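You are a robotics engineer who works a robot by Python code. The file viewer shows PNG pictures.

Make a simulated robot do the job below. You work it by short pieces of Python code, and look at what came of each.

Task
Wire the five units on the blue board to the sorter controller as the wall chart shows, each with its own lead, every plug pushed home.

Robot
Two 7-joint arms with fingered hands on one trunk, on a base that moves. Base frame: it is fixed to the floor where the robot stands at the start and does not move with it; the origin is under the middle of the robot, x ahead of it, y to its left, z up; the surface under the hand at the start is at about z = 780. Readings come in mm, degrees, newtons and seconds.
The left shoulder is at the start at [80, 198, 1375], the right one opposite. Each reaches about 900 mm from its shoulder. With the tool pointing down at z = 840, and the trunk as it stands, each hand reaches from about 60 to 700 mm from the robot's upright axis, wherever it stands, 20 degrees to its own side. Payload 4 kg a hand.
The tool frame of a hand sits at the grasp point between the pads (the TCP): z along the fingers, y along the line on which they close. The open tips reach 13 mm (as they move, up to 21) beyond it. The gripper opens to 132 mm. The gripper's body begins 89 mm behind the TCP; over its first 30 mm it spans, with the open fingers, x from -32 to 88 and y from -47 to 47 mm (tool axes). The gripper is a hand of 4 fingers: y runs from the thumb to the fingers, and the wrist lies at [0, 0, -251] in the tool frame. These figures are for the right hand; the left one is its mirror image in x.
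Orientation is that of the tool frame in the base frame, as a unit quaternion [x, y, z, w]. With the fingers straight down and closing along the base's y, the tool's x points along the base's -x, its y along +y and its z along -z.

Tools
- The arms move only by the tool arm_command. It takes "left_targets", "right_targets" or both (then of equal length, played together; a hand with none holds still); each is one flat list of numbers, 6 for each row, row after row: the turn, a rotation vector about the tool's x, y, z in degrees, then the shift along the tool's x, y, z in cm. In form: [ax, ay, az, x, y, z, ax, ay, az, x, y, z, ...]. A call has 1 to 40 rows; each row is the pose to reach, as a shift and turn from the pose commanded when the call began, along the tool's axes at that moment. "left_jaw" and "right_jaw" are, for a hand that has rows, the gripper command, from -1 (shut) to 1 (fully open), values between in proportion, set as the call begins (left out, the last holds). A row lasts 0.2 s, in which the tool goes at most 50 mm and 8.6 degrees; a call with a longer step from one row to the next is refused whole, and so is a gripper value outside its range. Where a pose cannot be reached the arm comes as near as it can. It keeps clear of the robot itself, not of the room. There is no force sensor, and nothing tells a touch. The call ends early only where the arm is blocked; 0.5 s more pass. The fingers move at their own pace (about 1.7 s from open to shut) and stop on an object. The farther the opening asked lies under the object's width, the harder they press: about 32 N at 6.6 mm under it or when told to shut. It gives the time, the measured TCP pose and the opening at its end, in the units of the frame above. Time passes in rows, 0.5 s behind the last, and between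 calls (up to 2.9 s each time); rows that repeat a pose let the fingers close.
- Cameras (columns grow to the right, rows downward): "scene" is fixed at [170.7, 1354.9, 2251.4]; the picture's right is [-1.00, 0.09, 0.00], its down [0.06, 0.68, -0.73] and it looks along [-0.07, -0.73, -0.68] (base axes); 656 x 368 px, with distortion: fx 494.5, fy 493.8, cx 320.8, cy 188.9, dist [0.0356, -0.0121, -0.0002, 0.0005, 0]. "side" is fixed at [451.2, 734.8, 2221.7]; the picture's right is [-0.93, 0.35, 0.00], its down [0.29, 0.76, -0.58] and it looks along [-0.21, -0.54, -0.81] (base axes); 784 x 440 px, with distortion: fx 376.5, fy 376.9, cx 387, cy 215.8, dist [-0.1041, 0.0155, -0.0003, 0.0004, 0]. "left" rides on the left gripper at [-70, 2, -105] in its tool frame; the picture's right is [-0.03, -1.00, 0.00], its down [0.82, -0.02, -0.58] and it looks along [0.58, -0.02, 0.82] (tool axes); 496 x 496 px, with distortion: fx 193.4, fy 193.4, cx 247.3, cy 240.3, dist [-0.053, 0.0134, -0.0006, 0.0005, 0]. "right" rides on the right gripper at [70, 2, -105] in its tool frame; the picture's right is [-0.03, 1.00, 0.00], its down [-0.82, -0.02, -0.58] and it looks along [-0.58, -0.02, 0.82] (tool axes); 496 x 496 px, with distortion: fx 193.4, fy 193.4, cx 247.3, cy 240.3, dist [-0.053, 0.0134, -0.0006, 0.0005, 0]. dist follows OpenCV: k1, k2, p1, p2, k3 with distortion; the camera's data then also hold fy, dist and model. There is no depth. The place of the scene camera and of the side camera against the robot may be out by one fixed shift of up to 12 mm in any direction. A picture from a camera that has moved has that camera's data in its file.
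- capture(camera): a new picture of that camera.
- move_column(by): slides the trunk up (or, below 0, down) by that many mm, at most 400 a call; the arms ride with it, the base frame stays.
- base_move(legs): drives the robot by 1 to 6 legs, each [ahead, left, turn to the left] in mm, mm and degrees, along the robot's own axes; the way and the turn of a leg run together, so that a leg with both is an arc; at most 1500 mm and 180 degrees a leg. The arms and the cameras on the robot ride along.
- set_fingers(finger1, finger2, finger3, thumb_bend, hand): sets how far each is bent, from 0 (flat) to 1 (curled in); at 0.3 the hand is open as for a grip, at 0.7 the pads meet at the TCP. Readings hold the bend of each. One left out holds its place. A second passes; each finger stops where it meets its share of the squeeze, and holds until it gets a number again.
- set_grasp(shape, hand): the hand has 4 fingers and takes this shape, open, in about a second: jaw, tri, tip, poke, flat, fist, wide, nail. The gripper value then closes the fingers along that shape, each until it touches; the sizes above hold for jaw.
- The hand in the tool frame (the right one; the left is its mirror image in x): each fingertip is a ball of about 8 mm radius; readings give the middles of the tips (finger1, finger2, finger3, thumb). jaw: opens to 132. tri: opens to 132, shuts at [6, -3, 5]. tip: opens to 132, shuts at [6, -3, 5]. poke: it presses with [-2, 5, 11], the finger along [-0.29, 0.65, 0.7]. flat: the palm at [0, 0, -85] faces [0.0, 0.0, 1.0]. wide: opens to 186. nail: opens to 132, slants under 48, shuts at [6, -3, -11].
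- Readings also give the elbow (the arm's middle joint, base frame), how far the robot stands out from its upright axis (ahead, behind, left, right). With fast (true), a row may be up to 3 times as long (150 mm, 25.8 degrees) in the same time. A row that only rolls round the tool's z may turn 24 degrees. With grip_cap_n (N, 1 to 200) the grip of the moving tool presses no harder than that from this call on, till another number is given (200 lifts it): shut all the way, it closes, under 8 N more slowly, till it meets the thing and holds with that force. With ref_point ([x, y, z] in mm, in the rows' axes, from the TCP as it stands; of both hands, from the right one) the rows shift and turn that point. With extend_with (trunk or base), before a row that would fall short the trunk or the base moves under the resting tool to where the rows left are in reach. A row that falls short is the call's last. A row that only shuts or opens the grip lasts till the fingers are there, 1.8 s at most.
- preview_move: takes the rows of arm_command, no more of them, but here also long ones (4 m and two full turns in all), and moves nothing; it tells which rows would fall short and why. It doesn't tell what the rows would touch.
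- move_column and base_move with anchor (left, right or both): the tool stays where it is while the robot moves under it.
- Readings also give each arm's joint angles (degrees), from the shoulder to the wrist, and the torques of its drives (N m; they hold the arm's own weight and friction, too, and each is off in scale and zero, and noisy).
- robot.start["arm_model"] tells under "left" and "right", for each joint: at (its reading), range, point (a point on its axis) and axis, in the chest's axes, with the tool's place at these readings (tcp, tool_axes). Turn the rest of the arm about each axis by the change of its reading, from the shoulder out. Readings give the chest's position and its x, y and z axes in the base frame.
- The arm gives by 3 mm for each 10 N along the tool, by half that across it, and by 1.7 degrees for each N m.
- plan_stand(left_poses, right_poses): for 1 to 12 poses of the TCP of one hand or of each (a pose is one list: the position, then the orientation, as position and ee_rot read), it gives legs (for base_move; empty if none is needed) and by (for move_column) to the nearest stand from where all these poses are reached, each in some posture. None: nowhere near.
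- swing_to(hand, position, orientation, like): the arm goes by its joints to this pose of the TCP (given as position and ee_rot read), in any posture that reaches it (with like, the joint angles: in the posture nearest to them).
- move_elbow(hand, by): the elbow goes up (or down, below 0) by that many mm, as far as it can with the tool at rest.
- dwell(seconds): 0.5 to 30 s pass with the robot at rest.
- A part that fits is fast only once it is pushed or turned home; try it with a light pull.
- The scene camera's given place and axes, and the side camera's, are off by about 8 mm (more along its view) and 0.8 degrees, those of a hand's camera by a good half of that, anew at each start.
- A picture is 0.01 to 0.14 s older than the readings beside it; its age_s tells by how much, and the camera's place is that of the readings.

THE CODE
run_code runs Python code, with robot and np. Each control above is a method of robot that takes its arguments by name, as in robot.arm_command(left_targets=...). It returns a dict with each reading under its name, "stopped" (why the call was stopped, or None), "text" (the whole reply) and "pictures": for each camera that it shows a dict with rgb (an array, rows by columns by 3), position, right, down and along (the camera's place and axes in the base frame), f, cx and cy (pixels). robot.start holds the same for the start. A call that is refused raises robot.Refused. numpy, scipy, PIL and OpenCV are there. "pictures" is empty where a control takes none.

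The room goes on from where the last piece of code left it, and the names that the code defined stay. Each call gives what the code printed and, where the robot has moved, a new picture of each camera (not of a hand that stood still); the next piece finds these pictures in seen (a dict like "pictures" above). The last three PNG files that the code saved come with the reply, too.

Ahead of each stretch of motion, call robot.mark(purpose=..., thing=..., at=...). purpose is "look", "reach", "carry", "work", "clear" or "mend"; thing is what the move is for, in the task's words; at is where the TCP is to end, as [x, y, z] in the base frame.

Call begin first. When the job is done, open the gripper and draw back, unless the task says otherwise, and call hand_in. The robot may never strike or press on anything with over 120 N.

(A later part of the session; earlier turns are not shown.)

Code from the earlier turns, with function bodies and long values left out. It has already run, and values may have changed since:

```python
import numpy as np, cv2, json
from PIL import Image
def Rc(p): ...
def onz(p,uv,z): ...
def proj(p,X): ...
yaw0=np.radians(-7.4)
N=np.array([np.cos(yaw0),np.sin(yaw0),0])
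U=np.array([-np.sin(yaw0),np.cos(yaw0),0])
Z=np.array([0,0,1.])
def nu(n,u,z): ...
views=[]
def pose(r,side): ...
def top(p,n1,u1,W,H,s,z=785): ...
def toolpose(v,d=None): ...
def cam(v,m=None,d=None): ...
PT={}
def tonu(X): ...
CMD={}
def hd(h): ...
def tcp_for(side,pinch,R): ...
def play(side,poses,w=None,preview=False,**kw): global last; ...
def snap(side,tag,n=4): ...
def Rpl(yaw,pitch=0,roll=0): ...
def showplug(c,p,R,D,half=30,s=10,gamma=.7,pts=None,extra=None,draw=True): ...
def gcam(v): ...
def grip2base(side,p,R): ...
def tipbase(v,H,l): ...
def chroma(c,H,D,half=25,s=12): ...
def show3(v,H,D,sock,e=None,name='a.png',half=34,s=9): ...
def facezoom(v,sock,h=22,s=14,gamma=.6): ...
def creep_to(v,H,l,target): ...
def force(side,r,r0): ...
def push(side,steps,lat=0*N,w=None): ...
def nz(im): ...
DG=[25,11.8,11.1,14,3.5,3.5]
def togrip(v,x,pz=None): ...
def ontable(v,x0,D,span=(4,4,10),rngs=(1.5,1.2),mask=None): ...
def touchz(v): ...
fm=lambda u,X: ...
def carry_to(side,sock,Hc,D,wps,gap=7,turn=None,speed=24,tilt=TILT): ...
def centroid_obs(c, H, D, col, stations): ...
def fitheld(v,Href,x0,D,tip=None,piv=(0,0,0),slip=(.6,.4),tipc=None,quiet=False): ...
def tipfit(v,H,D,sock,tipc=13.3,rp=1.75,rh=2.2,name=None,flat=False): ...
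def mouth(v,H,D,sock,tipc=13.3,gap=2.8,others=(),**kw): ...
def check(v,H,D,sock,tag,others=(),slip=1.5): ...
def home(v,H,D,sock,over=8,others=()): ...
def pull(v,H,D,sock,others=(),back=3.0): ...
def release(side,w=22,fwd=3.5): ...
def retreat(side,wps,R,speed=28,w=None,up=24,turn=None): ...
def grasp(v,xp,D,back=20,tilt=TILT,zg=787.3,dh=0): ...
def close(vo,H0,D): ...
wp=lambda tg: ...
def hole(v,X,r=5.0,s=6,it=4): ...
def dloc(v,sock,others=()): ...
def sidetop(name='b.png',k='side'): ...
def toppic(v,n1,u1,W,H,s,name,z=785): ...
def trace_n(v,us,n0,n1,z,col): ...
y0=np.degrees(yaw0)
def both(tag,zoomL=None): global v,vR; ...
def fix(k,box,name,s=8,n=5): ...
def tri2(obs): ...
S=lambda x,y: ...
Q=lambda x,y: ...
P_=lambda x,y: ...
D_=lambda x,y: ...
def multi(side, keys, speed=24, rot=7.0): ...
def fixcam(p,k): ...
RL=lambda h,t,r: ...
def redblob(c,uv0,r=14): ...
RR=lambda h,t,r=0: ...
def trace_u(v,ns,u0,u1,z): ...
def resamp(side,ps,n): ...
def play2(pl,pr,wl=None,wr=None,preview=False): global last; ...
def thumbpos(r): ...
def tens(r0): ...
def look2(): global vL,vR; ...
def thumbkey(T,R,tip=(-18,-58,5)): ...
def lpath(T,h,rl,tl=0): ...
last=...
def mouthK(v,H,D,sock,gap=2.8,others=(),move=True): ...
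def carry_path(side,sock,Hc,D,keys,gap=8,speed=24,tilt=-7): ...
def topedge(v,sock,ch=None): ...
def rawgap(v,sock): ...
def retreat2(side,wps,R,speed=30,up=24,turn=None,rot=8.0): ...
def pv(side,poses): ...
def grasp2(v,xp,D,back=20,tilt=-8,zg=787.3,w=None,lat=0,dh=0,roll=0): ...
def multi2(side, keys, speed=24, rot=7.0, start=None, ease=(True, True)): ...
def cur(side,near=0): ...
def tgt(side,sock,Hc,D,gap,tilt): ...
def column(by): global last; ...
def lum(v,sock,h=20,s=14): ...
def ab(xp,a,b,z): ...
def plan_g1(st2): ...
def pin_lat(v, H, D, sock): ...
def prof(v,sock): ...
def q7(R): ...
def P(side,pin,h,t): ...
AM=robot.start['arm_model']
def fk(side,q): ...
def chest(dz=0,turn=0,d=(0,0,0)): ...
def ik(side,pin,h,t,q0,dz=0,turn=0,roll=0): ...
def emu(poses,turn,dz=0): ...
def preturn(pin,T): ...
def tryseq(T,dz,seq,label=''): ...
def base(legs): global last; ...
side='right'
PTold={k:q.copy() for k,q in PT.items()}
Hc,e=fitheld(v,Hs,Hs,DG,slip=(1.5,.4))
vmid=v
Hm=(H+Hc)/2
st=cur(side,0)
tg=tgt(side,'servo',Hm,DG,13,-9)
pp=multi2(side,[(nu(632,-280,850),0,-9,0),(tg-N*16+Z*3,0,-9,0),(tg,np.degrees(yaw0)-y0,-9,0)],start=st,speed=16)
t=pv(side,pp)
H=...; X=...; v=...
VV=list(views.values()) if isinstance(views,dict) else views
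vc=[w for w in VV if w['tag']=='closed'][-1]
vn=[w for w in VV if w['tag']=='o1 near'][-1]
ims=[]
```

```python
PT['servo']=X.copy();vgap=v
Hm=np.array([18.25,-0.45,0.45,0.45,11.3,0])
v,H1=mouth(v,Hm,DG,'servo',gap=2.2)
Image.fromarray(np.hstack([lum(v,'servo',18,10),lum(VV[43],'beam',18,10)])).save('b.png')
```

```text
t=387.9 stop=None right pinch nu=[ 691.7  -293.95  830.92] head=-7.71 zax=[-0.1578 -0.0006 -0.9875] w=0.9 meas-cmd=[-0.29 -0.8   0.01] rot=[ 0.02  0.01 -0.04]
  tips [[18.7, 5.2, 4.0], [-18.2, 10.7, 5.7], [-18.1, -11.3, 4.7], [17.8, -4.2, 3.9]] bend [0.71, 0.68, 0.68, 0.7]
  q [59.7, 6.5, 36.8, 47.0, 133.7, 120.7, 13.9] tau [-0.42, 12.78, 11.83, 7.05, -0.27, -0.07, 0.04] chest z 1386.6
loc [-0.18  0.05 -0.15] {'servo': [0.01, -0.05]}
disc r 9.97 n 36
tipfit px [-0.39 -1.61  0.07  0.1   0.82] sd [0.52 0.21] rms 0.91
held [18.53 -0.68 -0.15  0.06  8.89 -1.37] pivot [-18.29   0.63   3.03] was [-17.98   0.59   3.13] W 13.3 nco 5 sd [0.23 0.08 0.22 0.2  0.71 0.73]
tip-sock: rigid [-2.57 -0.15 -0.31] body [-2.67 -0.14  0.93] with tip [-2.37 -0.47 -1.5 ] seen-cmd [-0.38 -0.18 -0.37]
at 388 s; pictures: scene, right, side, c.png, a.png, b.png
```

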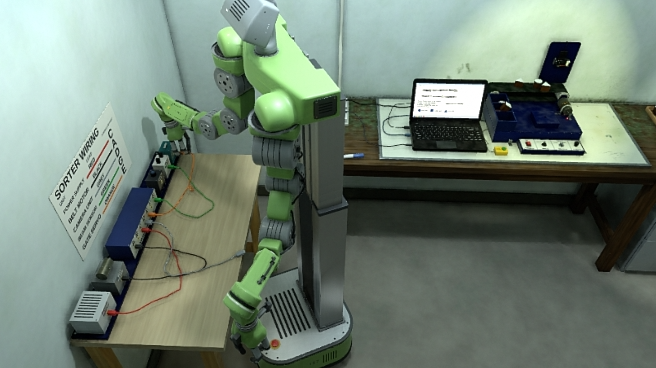

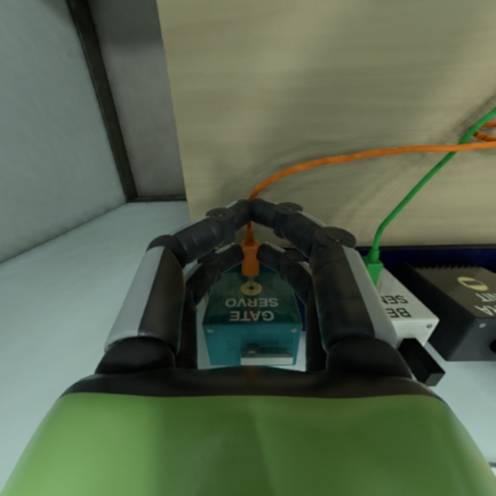

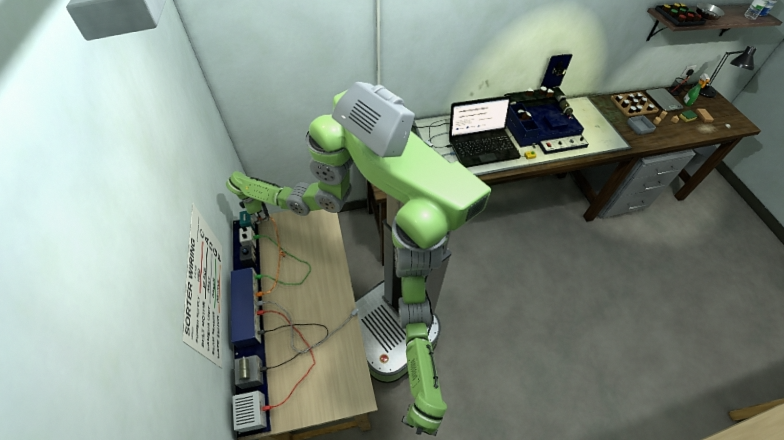

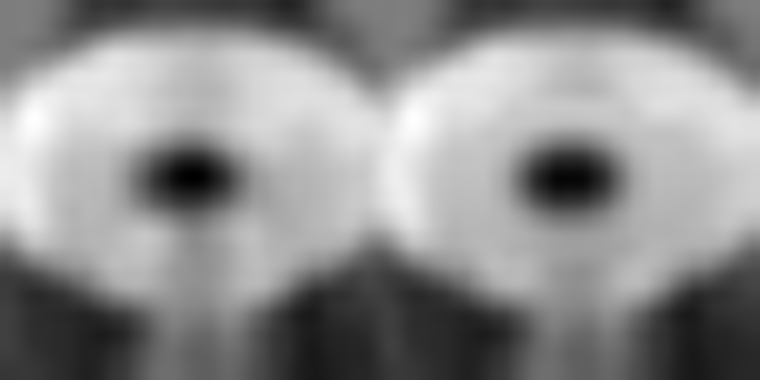

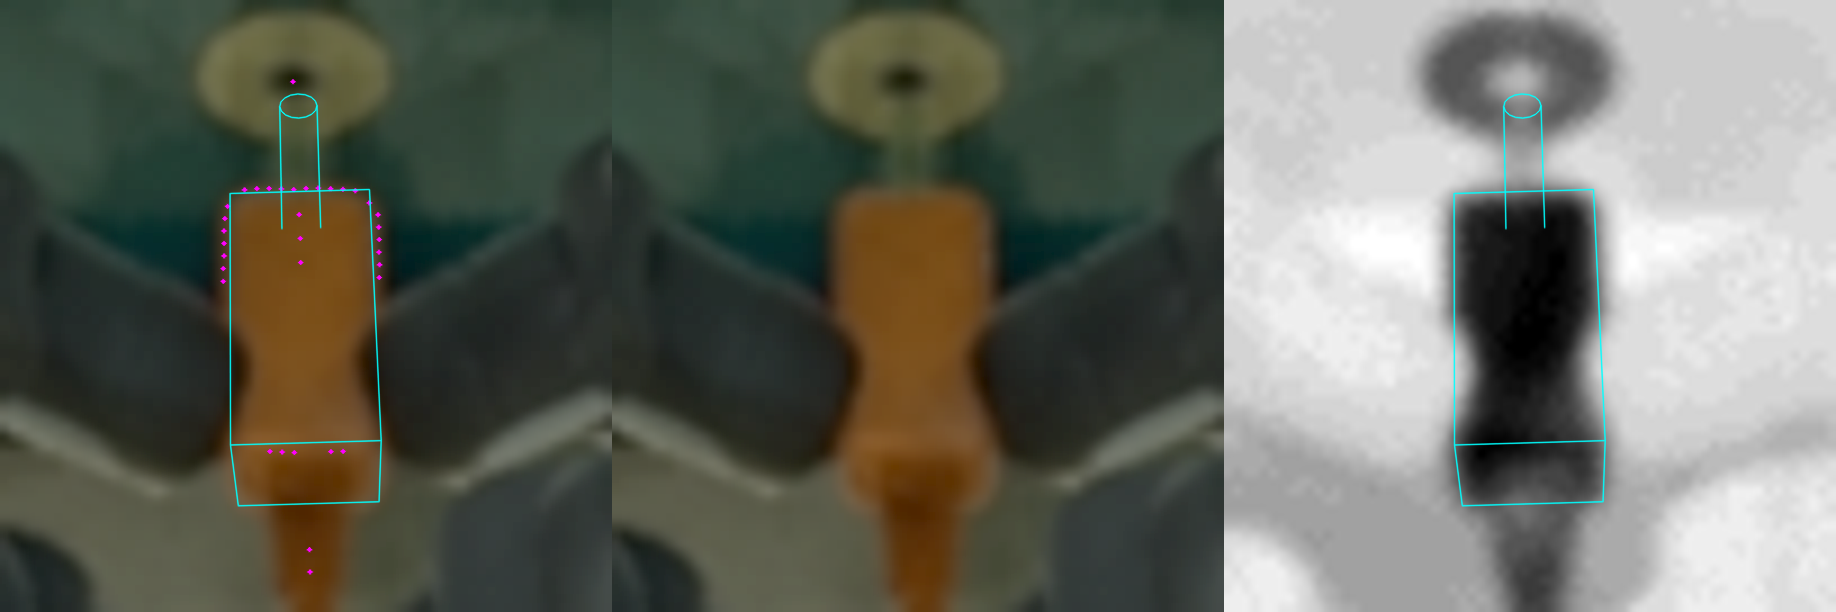

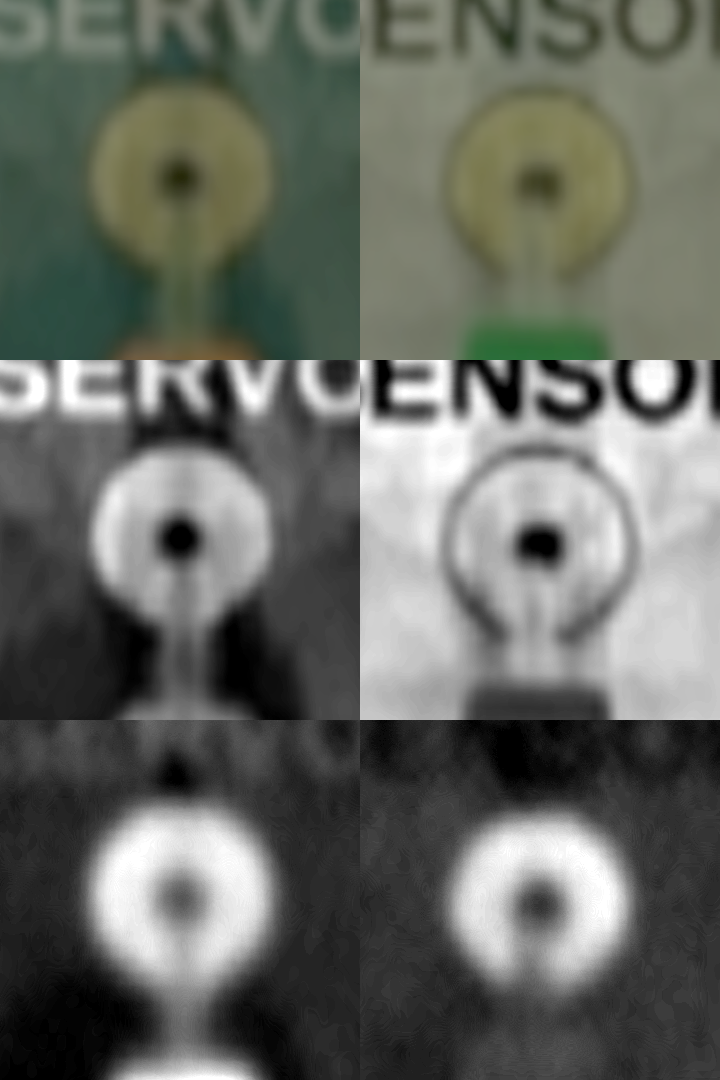

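```python
H1=Hm.copy()
robot.mark(purpose='work',thing='push orange plug into the GATE SERVO socket',at=(CMD[side][0]+N*16).tolist())
R0_=last
push(side,(1.2,3.8,6.5),lat=U*0.3+Z*0.45)
v,H2,e=check(v,H1,DG,'servo','in')
show3(v,H2,DG,'servo',e)
Image.fromarray(lum(v,'servo',18,10)).save('b.png')
```

```text
t=389.1 stop=None right pinch nu=[ 698.04 -291.44  833.06] head=-7.59 zax=[-0.1558 -0.0006 -0.9878] w=0.7 meas-cmd=[-0.46  1.37  1.66] rot=[ 0.04 -0.1   0.08]
  tips [[18.7, 5.2, 4.0], [-18.2, 10.7, 5.7], [-18.1, -11.3, 4.7], [17.8, -4.2, 3.9]] bend [0.72, 0.69, 0.68, 0.7]
  q [59.2, 7.9, 36.0, 46.1, 133.9, 120.3, 14.6] tau [-1.82, 14.16, 12.54, 7.58, 0.18, -0.3, 0.08] chest z 1387.4
loc [-1.14 -0.96 -0.64] {'servo': [-0.16, -0.19]}
disc r 9.88 n 36
held [17.87 -0.52 -0.14  0.08  9.67 -0.07] pivot [-17.59   0.54   3.14] was [-17.98   0.59   3.13] W 13.1 nco 5 sd [0.35 0.14 0.48 0.33 1.35 0.98]
in face-sock [-11.    0.1   0.2] rigid [-10.53   0.17   0.72] seen-cmd [-1.56 -0.05  0.75] F [ 3.3 -1.7 -1.1] edge 2.9
at 389 s; pictures: scene, right, side, a.png, b.png
```

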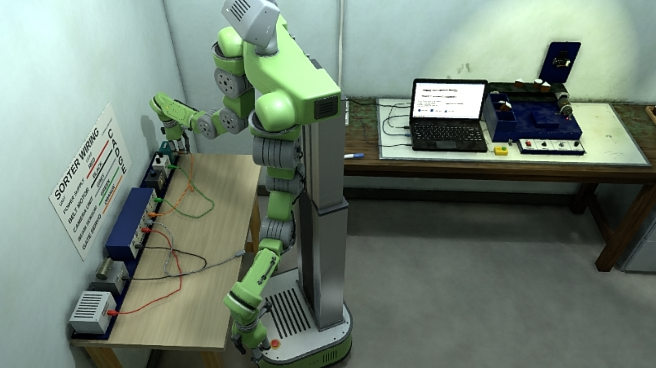

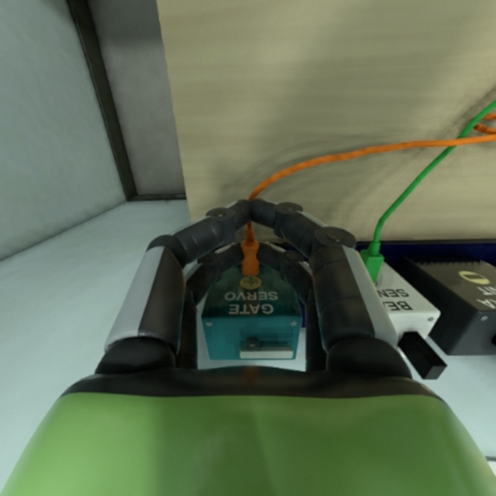

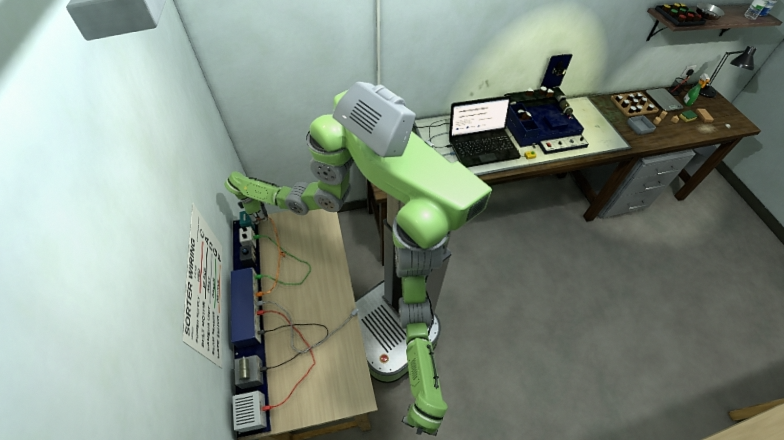

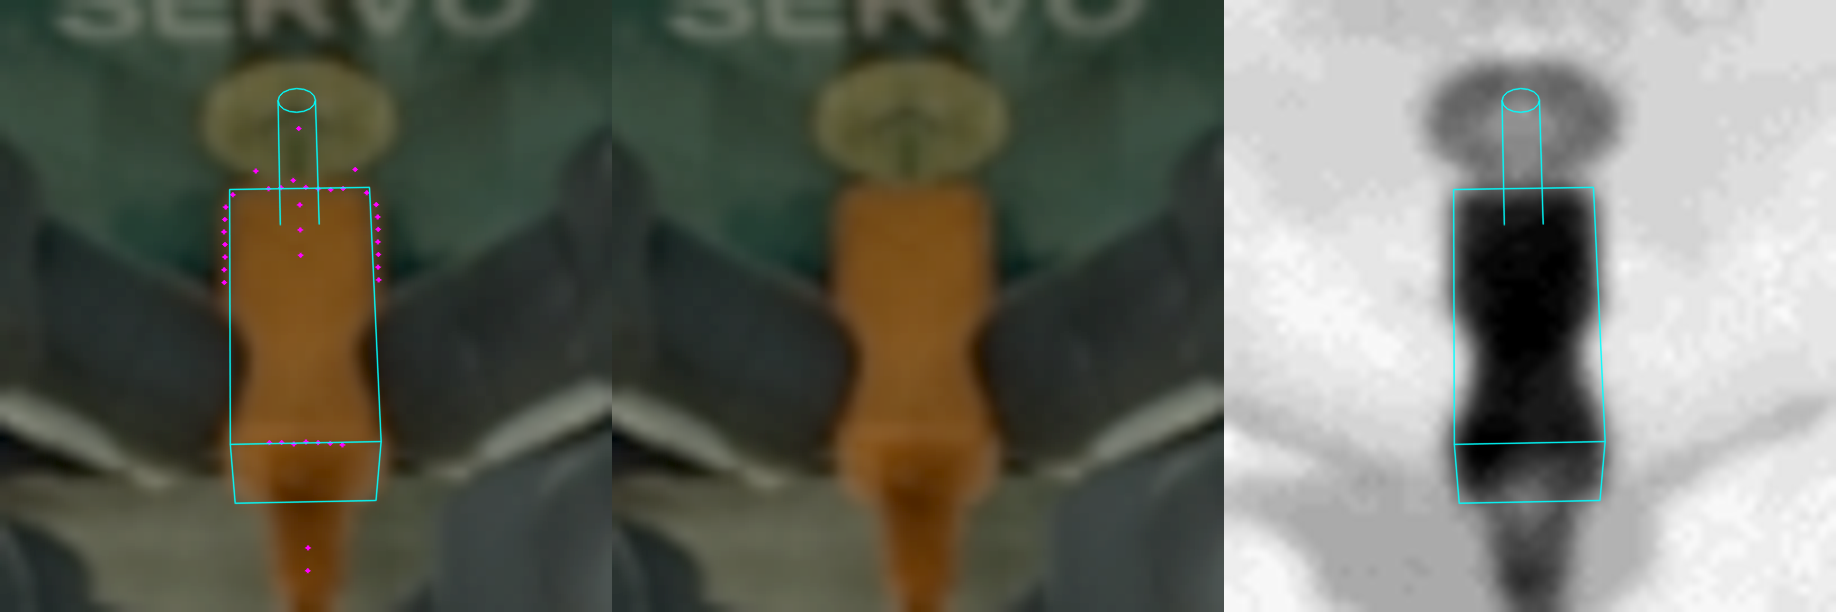

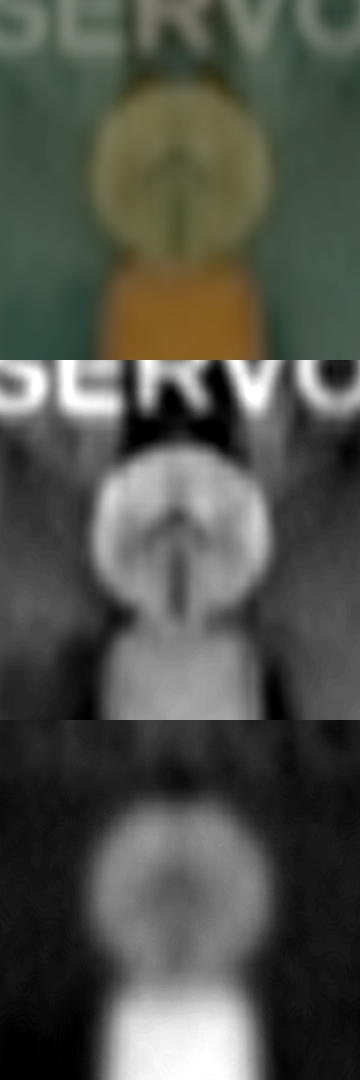

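```python
rem=-(tipbase(v,H2,0)-PT['servo'])@N-(CMD[side][0]-toolpose(v)[0])@N;print(rem)
push(side,(rem*.35,rem*.7,rem+1,rem+4.5,rem+7.5),lat=Z*0.0)
v=snap(side,'home',5)
H3,e=fitheld(v,H2,H2,DG,slip=(1.5,.4));print('face-sock',tonu(tipbase(v,H3,0)-PT['servo']).round(2),'F',force(side,last,R0_))
Image.fromarray(np.hstack([facezoom(v,'servo',h=20,s=14),facezoom(VV[45],'beam',h=20,s=14)])).save('b.png')
show3(v,H3,DG,'servo',e)
```

```text
9.441582130448754
t=390.5 stop=None right pinch nu=[ 707.1  -292.58  831.71] head=-7.81 zax=[-0.1641  0.0032 -0.9864] w=0.7 meas-cmd=[-8.27  0.29  0.46] rot=[ 0.22  0.38 -0.18]
  tips [[17.8, 4.4, 3.8], [-17.7, 9.9, 4.9], [-18.0, -11.3, 4.8], [17.8, -4.2, 3.9]] bend [0.72, 0.69, 0.68, 0.71]
  q [58.2, 11.8, 33.4, 43.5, 134.5, 119.2, 16.4] tau [-5.11, 20.14, 15.3, 9.66, 1.87, -1.04, 0.09] chest z 1387.2
held [17.01 -0.67  0.84  0.14 13.54 -0.14] pivot [-16.73   0.7    3.16] was [-17.59   0.54   3.14] W 12.6 nco 5 sd [0.41 0.15 0.71 0.35 2.38 0.99]
face-sock [-0.85  0.34  1.11] F [14.4 -6.8 -3.1]
at 391 s; pictures: scene, right, side, b.png, a.png
```

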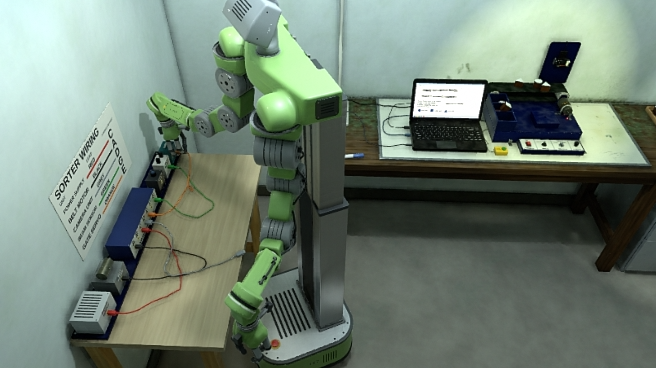

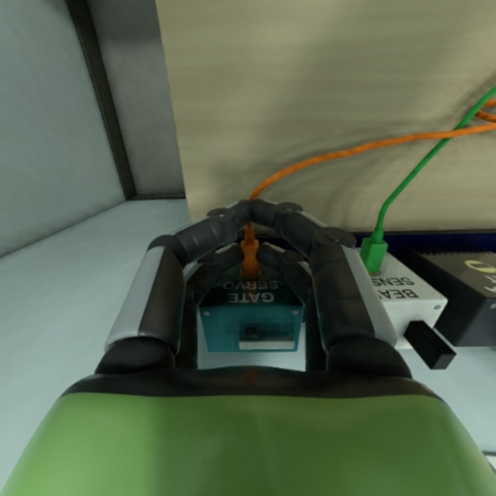

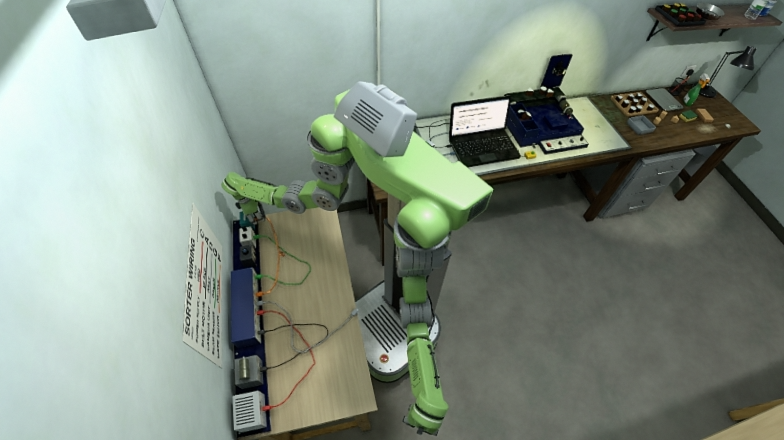

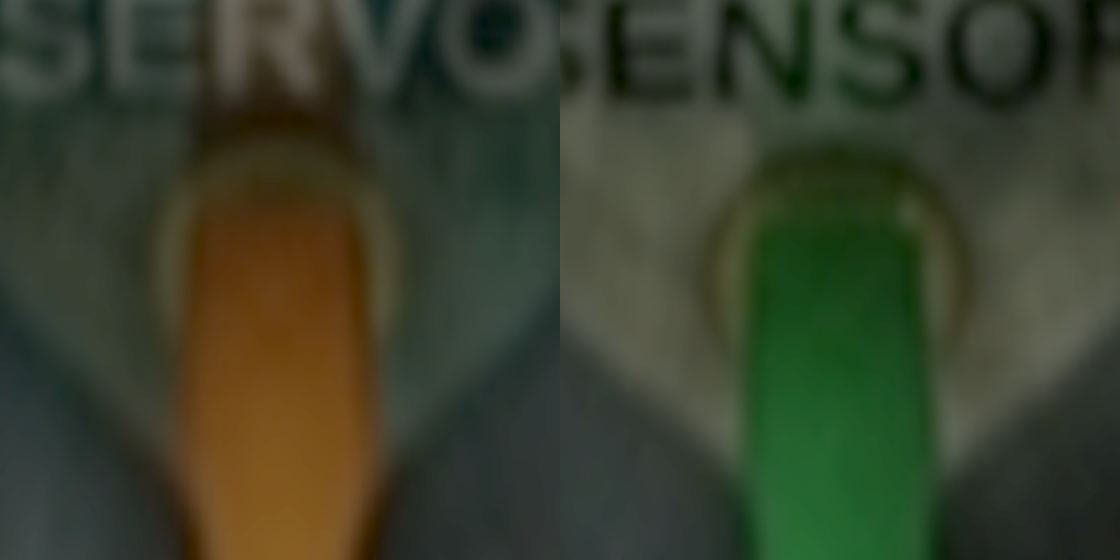

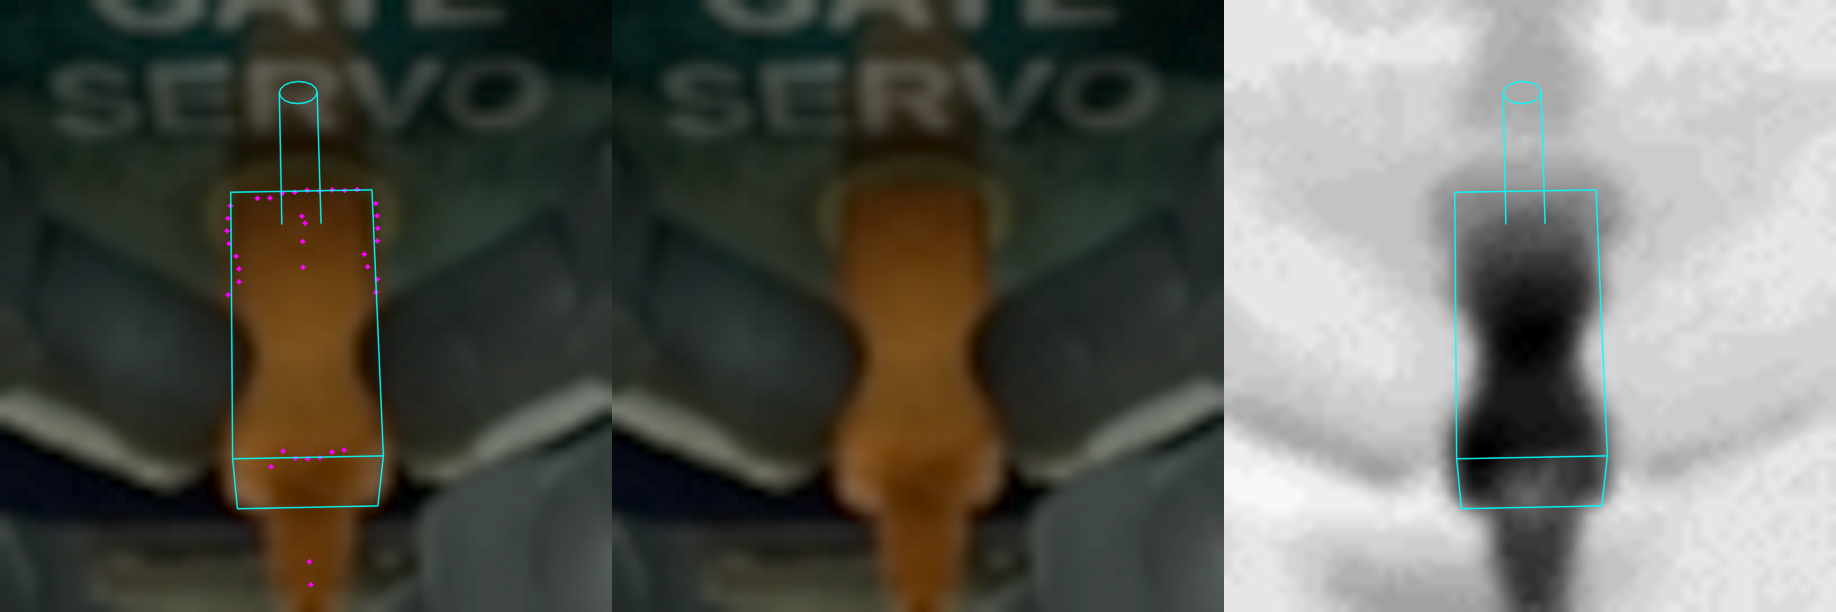

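```python
vh=v
push(side,(1.6,))
vh2=snap(side,'home2',5);print('F',force(side,last,R0_))
df=(CMD[side][0]-pose(last,side)[0])@N;print(df)
push(side,(-df*.6,-df-4.2))
v=snap(side,'pull',5);print('F',force(side,last,R0_))
Image.fromarray(np.hstack([facezoom(w,'servo',h=20,s=14,gamma=.5) for w in (vh,vh2,v)])).save('b.png')
sidetop('c.png')
```

```text
t=391.0 stop=None right pinch nu=[ 707.4  -292.54  831.71] head=-7.81 zax=[-0.1641  0.0032 -0.9864] w=0.7 meas-cmd=[-9.58  0.33  0.46] rot=[ 0.22  0.38 -0.18]
  tips [[17.8, 4.4, 3.8], [-17.7, 9.9, 4.9], [-18.0, -11.3, 4.8], [17.8, -4.2, 3.9]] bend [0.72, 0.69, 0.68, 0.71]
  q [58.2, 12.2, 33.1, 43.3, 134.5, 119.1, 16.6] tau [-6.4, 21.71, 16.2, 10.25, 2.52, -1.37, 0.11] chest z 1387.2
F [18.6 -8.9 -4.8]
9.576001380976466
t=391.9 stop=None right pinch nu=[ 705.57 -292.55  833.09] head=-7.59 zax=[-0.1538 -0.0005 -0.9881] w=0.7 meas-cmd=[2.29 0.27 1.66] rot=[ 0.05 -0.22  0.07]
  tips [[17.8, 4.4, 3.8], [-17.7, 9.9, 4.9], [-18.0, -11.3, 4.8], [17.8, -4.2, 3.9]] bend [0.72, 0.69, 0.68, 0.71]
  q [58.8, 9.5, 34.9, 45.3, 134.4, 119.8, 15.3] tau [0.23, 11.6, 9.7, 5.79, -0.73, 0.27, 0.07] chest z 1386.8
F [-3.1  1.9 -0.7]
at 392 s; pictures: scene, side, b.png, c.png
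```

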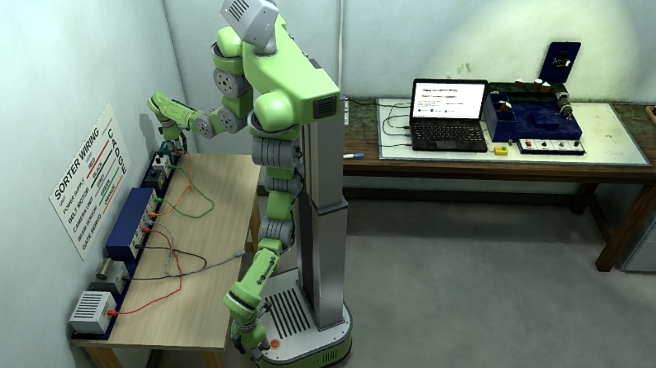

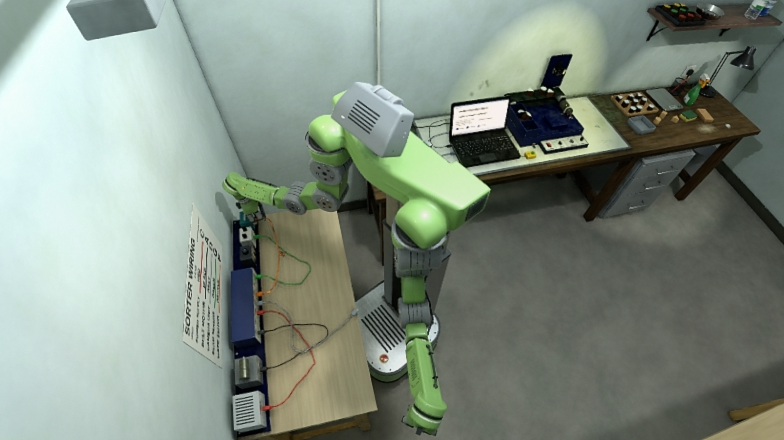

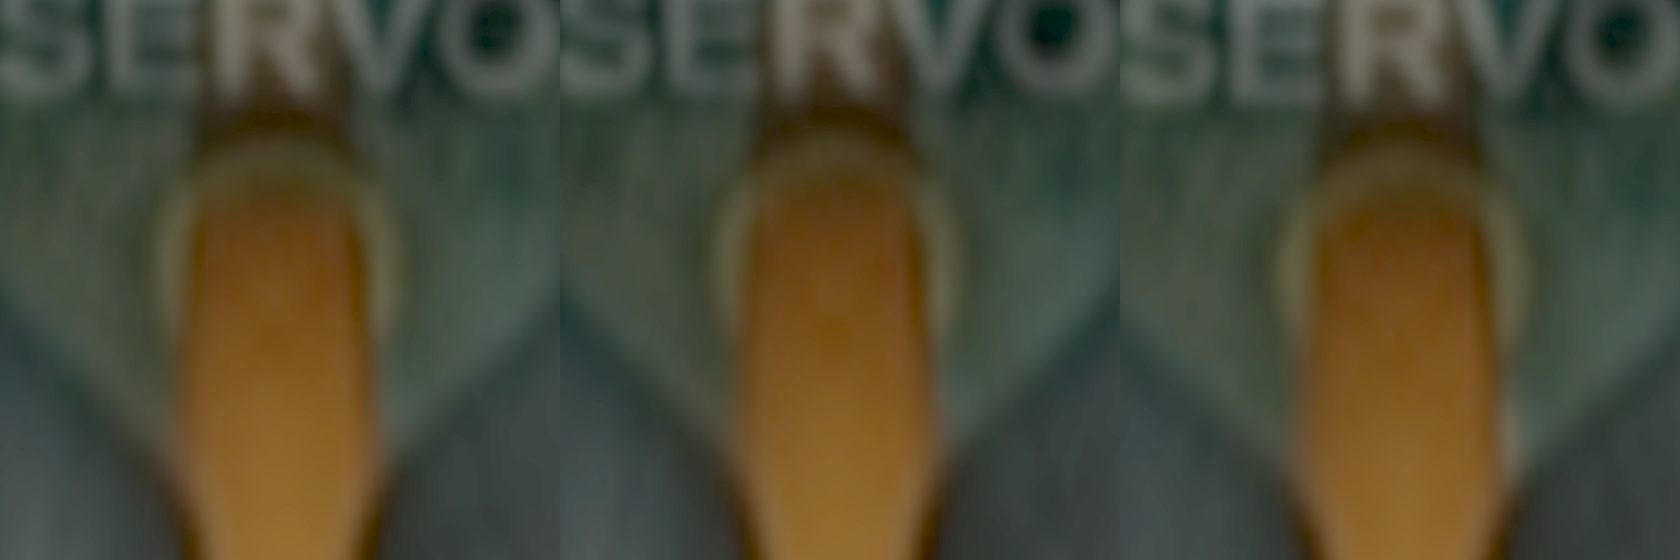

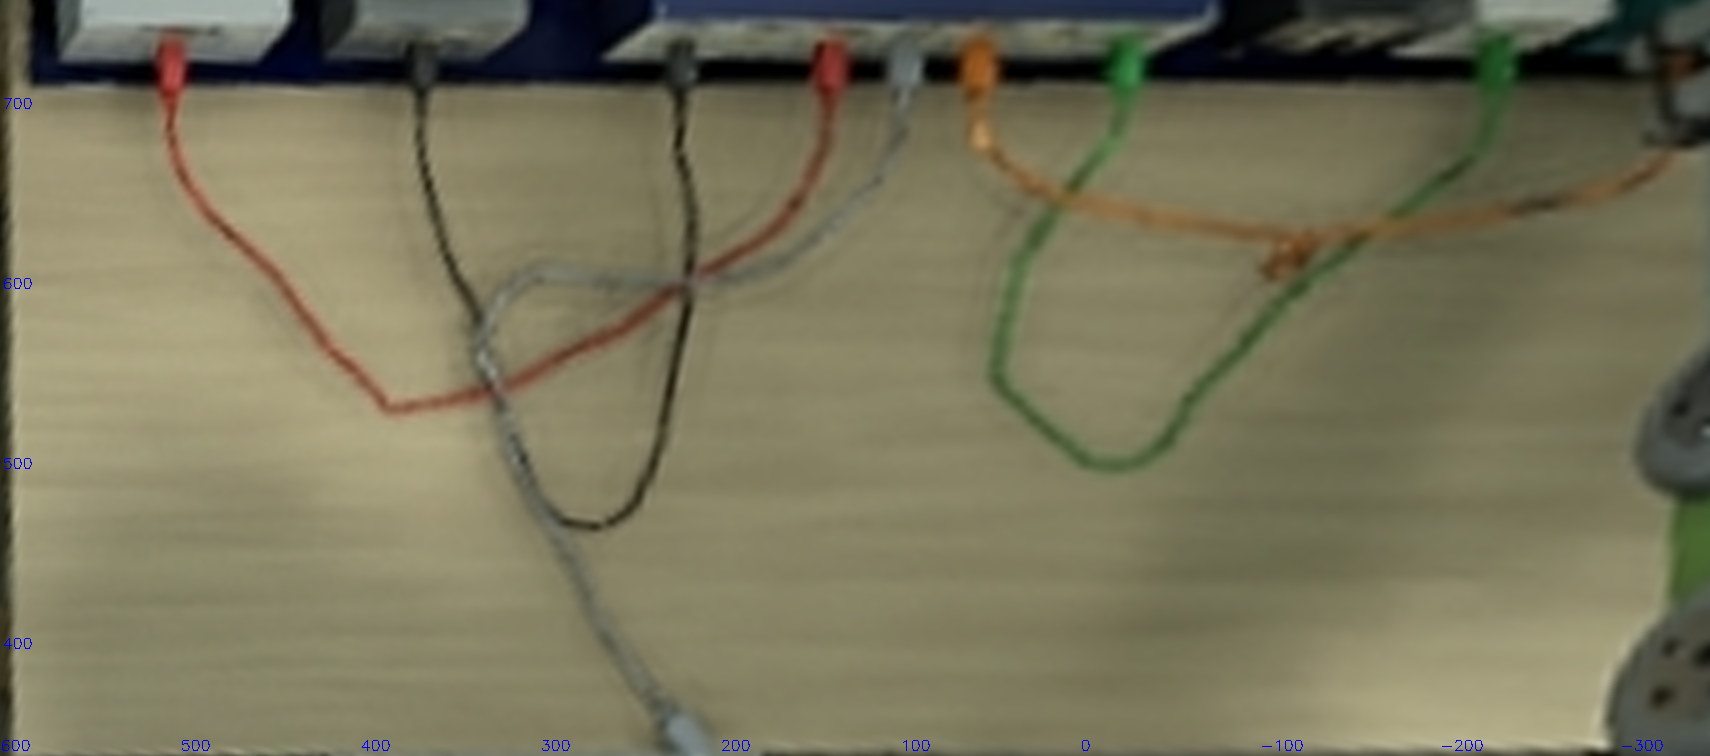

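```python
def avg(k,n=6):
    ps=[robot.capture(camera=k)['pictures'][k] for _ in range(n)];p=dict(ps[0]);p['rgb']=np.mean([q['rgb'].astype(float) for q in ps],0).astype(np.uint8);return fixcam(p,k)
ims=[]
for k in ('scene','side'):
    im=top(avg(k),420,300,130,110,6,z=787).copy()
    for u_ in range(180,300,20): cv2.putText(im,str(u_),((300-u_)*6-10,14),0,.45,(255,0,0),1);cv2.line(im,((300-u_)*6,16),((300-u_)*6,26),(255,0,0),1)
    for n_ in range(320,420,20): cv2.putText(im,str(n_),(12,(420-n_)*6+4),0,.45,(255,0,0),1);cv2.line(im,(0,(420-n_)*6),(10,(420-n_)*6),(255,0,0),1)
    ims.append(im)
Image.fromarray(np.hstack(ims)).save('a.png')
def plan_g2(st,g,h):
    return multi2('right',[(st[0]+Z*32-N*5,0,-9,0),(nu(635,-220,868),20,-8,0),(nu(560,-30,848),90,-8,0),(nu(470,130,832),160,-9,0),(g-hd(y0+h)*25+Z*34,h-5,-9,0),(g+Z*22,h,-9,0)],start=st,speed=34,rot=8.2)
g=nu(361,230,788);pp=plan_g2(cur('right',0),g,222);Rg_=RR(222,-9)
print(len(pp),pv('right',pp+[(tcp_for('right',g-Z*4,Rg_),Rg_)]))
print([tonu(grip2base('right',*q)[0]).round(0).tolist() for q in pp[::3]])
```

```text
35 right hand would fall short: row 27, 28, 29, 30, 31, 32, 33, 34, 35, 36 (row 27: joint 7 at its end (1 is at the shoulder); short by 8.0 mm and 106.0 degrees; another posture of the arm reaches the last pose; with extend_with the robot looks for a place from which the rows are in reach)
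[[703.0, -293.0, 834.0], [682.0, -274.0, 863.0], [634.0, -205.0, 865.0], [604.0, -140.0, 860.0], [578.0, -78.0, 853.0], [551.0, -19.0, 847.0], [523.0, 36.0, 841.0], [492.0, 89.0, 836.0], [460.0, 140.0, 831.0], [424.0, 189.0, 827.0], [388.0, 230.0, 822.0], [363.0, 232.0, 811.0]]
at 392 s; pictures: scene, side, a.png
```

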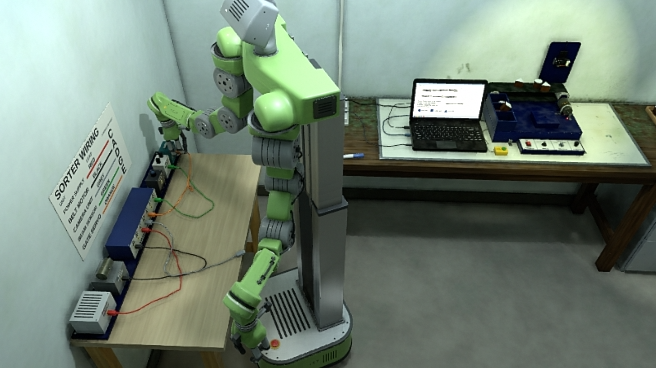

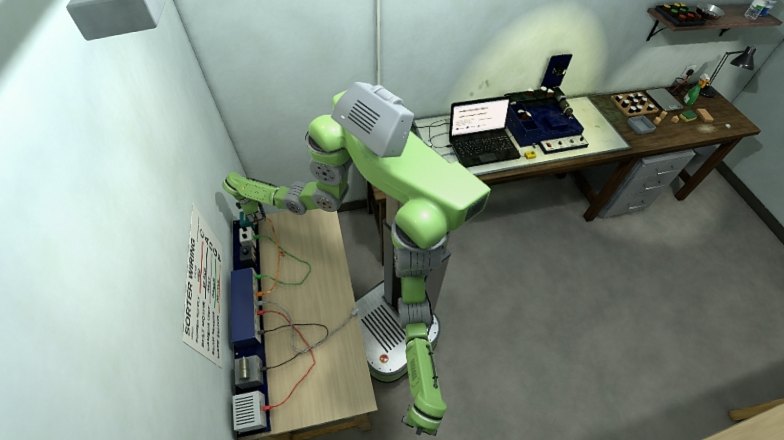

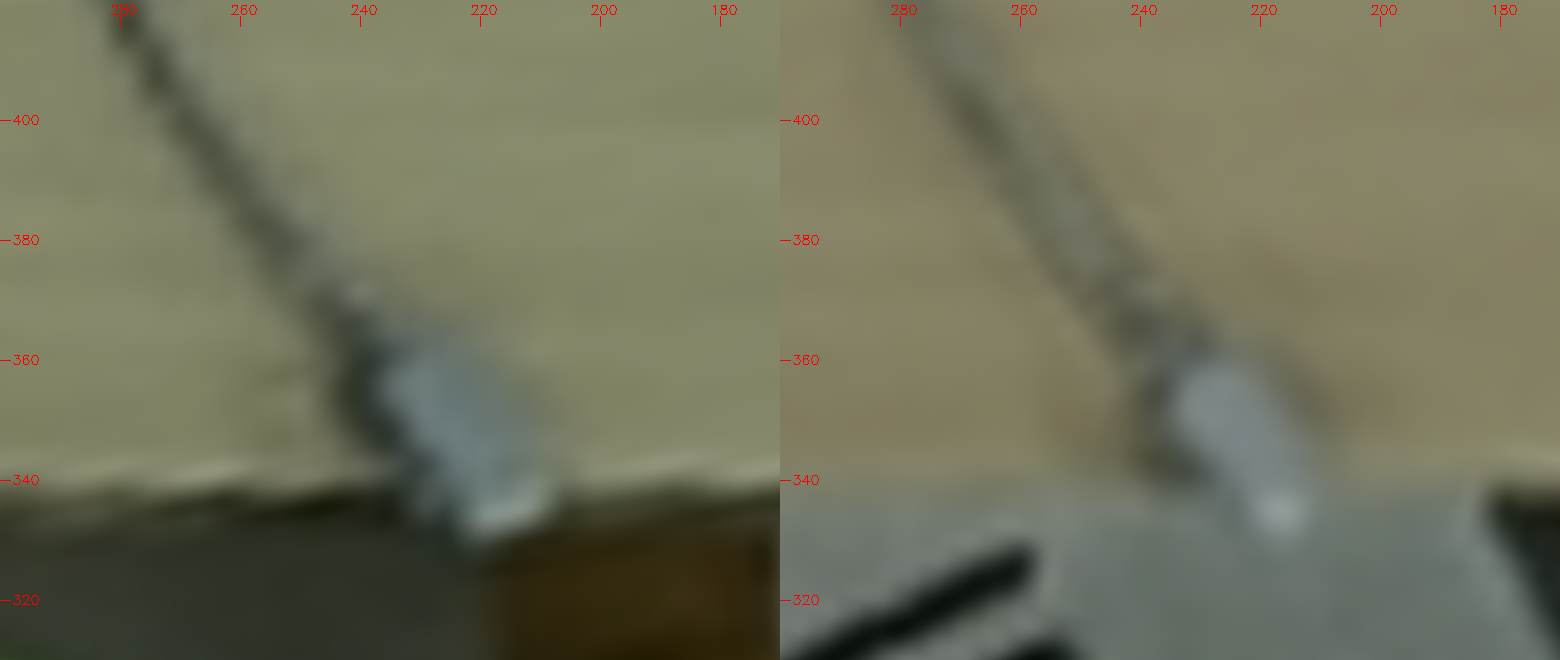

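```python
print(cur('right',0))
print({k:(v if not isinstance(v,(dict,str)) else '...') for k,v in last.items()})
```

```text
(array([ 657.72852936, -384.33432966,  831.36280015]), np.float64(0.08435228091462932), np.float64(-9.066669571206347), np.float64(-0.06102358426322148))
{'stopped': None, 'text': '...', 'clock': 391.9, 'left_position': [309.3, 645.0, 936.0], 'left_ee_rot': [0.917, 0.4, -0.002, 0.003], 'left_gripper_width': 7.5, 'left_shape': '...', 'left_bend': [0.68, 0.63, 0.65, 0.68], 'left_fingertips': [[-17.8, 10.6, 5.0], [17.9, 20.5, 5.3], [18.0, -17.1, 5.1], [-18.7, -11.0, 5.2]], 'left_joint angles': [55.6, -18.4, 49.5, 81.6, 119.4, 148.7, 3.3], 'left_joint torques': [-0.2, 6.95, 10.8, 6.09, -0.11, 0.13, 0.0], 'left_elbow': [220.7, 363.3, 1101.0], 'right_position': [643.2, -382.1, 840.8], 'right_ee_rot': [0.066, 0.995, 0.005, -0.077], 'right_gripper_width': 0.7, 'right_shape': '...', 'right_bend': [0.72, 0.69, 0.68, 0.71], 'right_fingertips': [[17.8, 4.4, 3.8], [-17.7, 9.9, 4.9], [-18.0, -11.3, 4.8], [17.8, -4.2, 3.9]], 'right_joint angles': [58.8, 9.5, 34.9, 45.3, 134.4, 119.8, 15.3], 'right_joint torques': [0.23, 11.6, 9.7, 5.79, -0.73, 0.27, 0.07], 'right_elbow': [447.7, -187.4, 1128.3], "right joints allow a turn about the tool's z of": [160.0, -200.0], 'trunk travel left (down, up)': [-795.0, 45.0], 'robot x, y, heading': [186.3, 93.5, 17.6], 'stands out': [386.0, 275.0, 557.0, 654.0], 'chest position': [189.3, 90.4, 1386.8], 'chest axes': [[0.9532, 0.3023, -0.002], [-0.3023, 0.9532, 0.0008], [0.0021, -0.0002, 1.0]], 'pictures': '...'}
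at 392 s; pictures: none, as the robot has not moved
```

```python
print(g, tonu(g))
```

```text
[388.53573721 179.61342075 788.        ] [361. 230. 788.]
at 392 s; pictures: none, as the robot has not moved
```

```python
sidetop('a.png');p_=avg('side');Image.fromarray(cv2.resize(p_['rgb'],None,fx=2,fy=2,interpolation=cv2.INTER_CUBIC)).save('b.png')
print(np.array(AM['right']['range']))
print(last['right_joint angles'])
```

```text
[[-107.  107.]
 [ -66.  124.]
 [ -26.   95.]
 [   2.  147.]
 [-164.  164.]
 [-164.  164.]
 [-172.  172.]]
[58.8, 9.5, 34.9, 45.3, 134.4, 119.8, 15.3]
at 392 s; pictures: a.png, b.png
```

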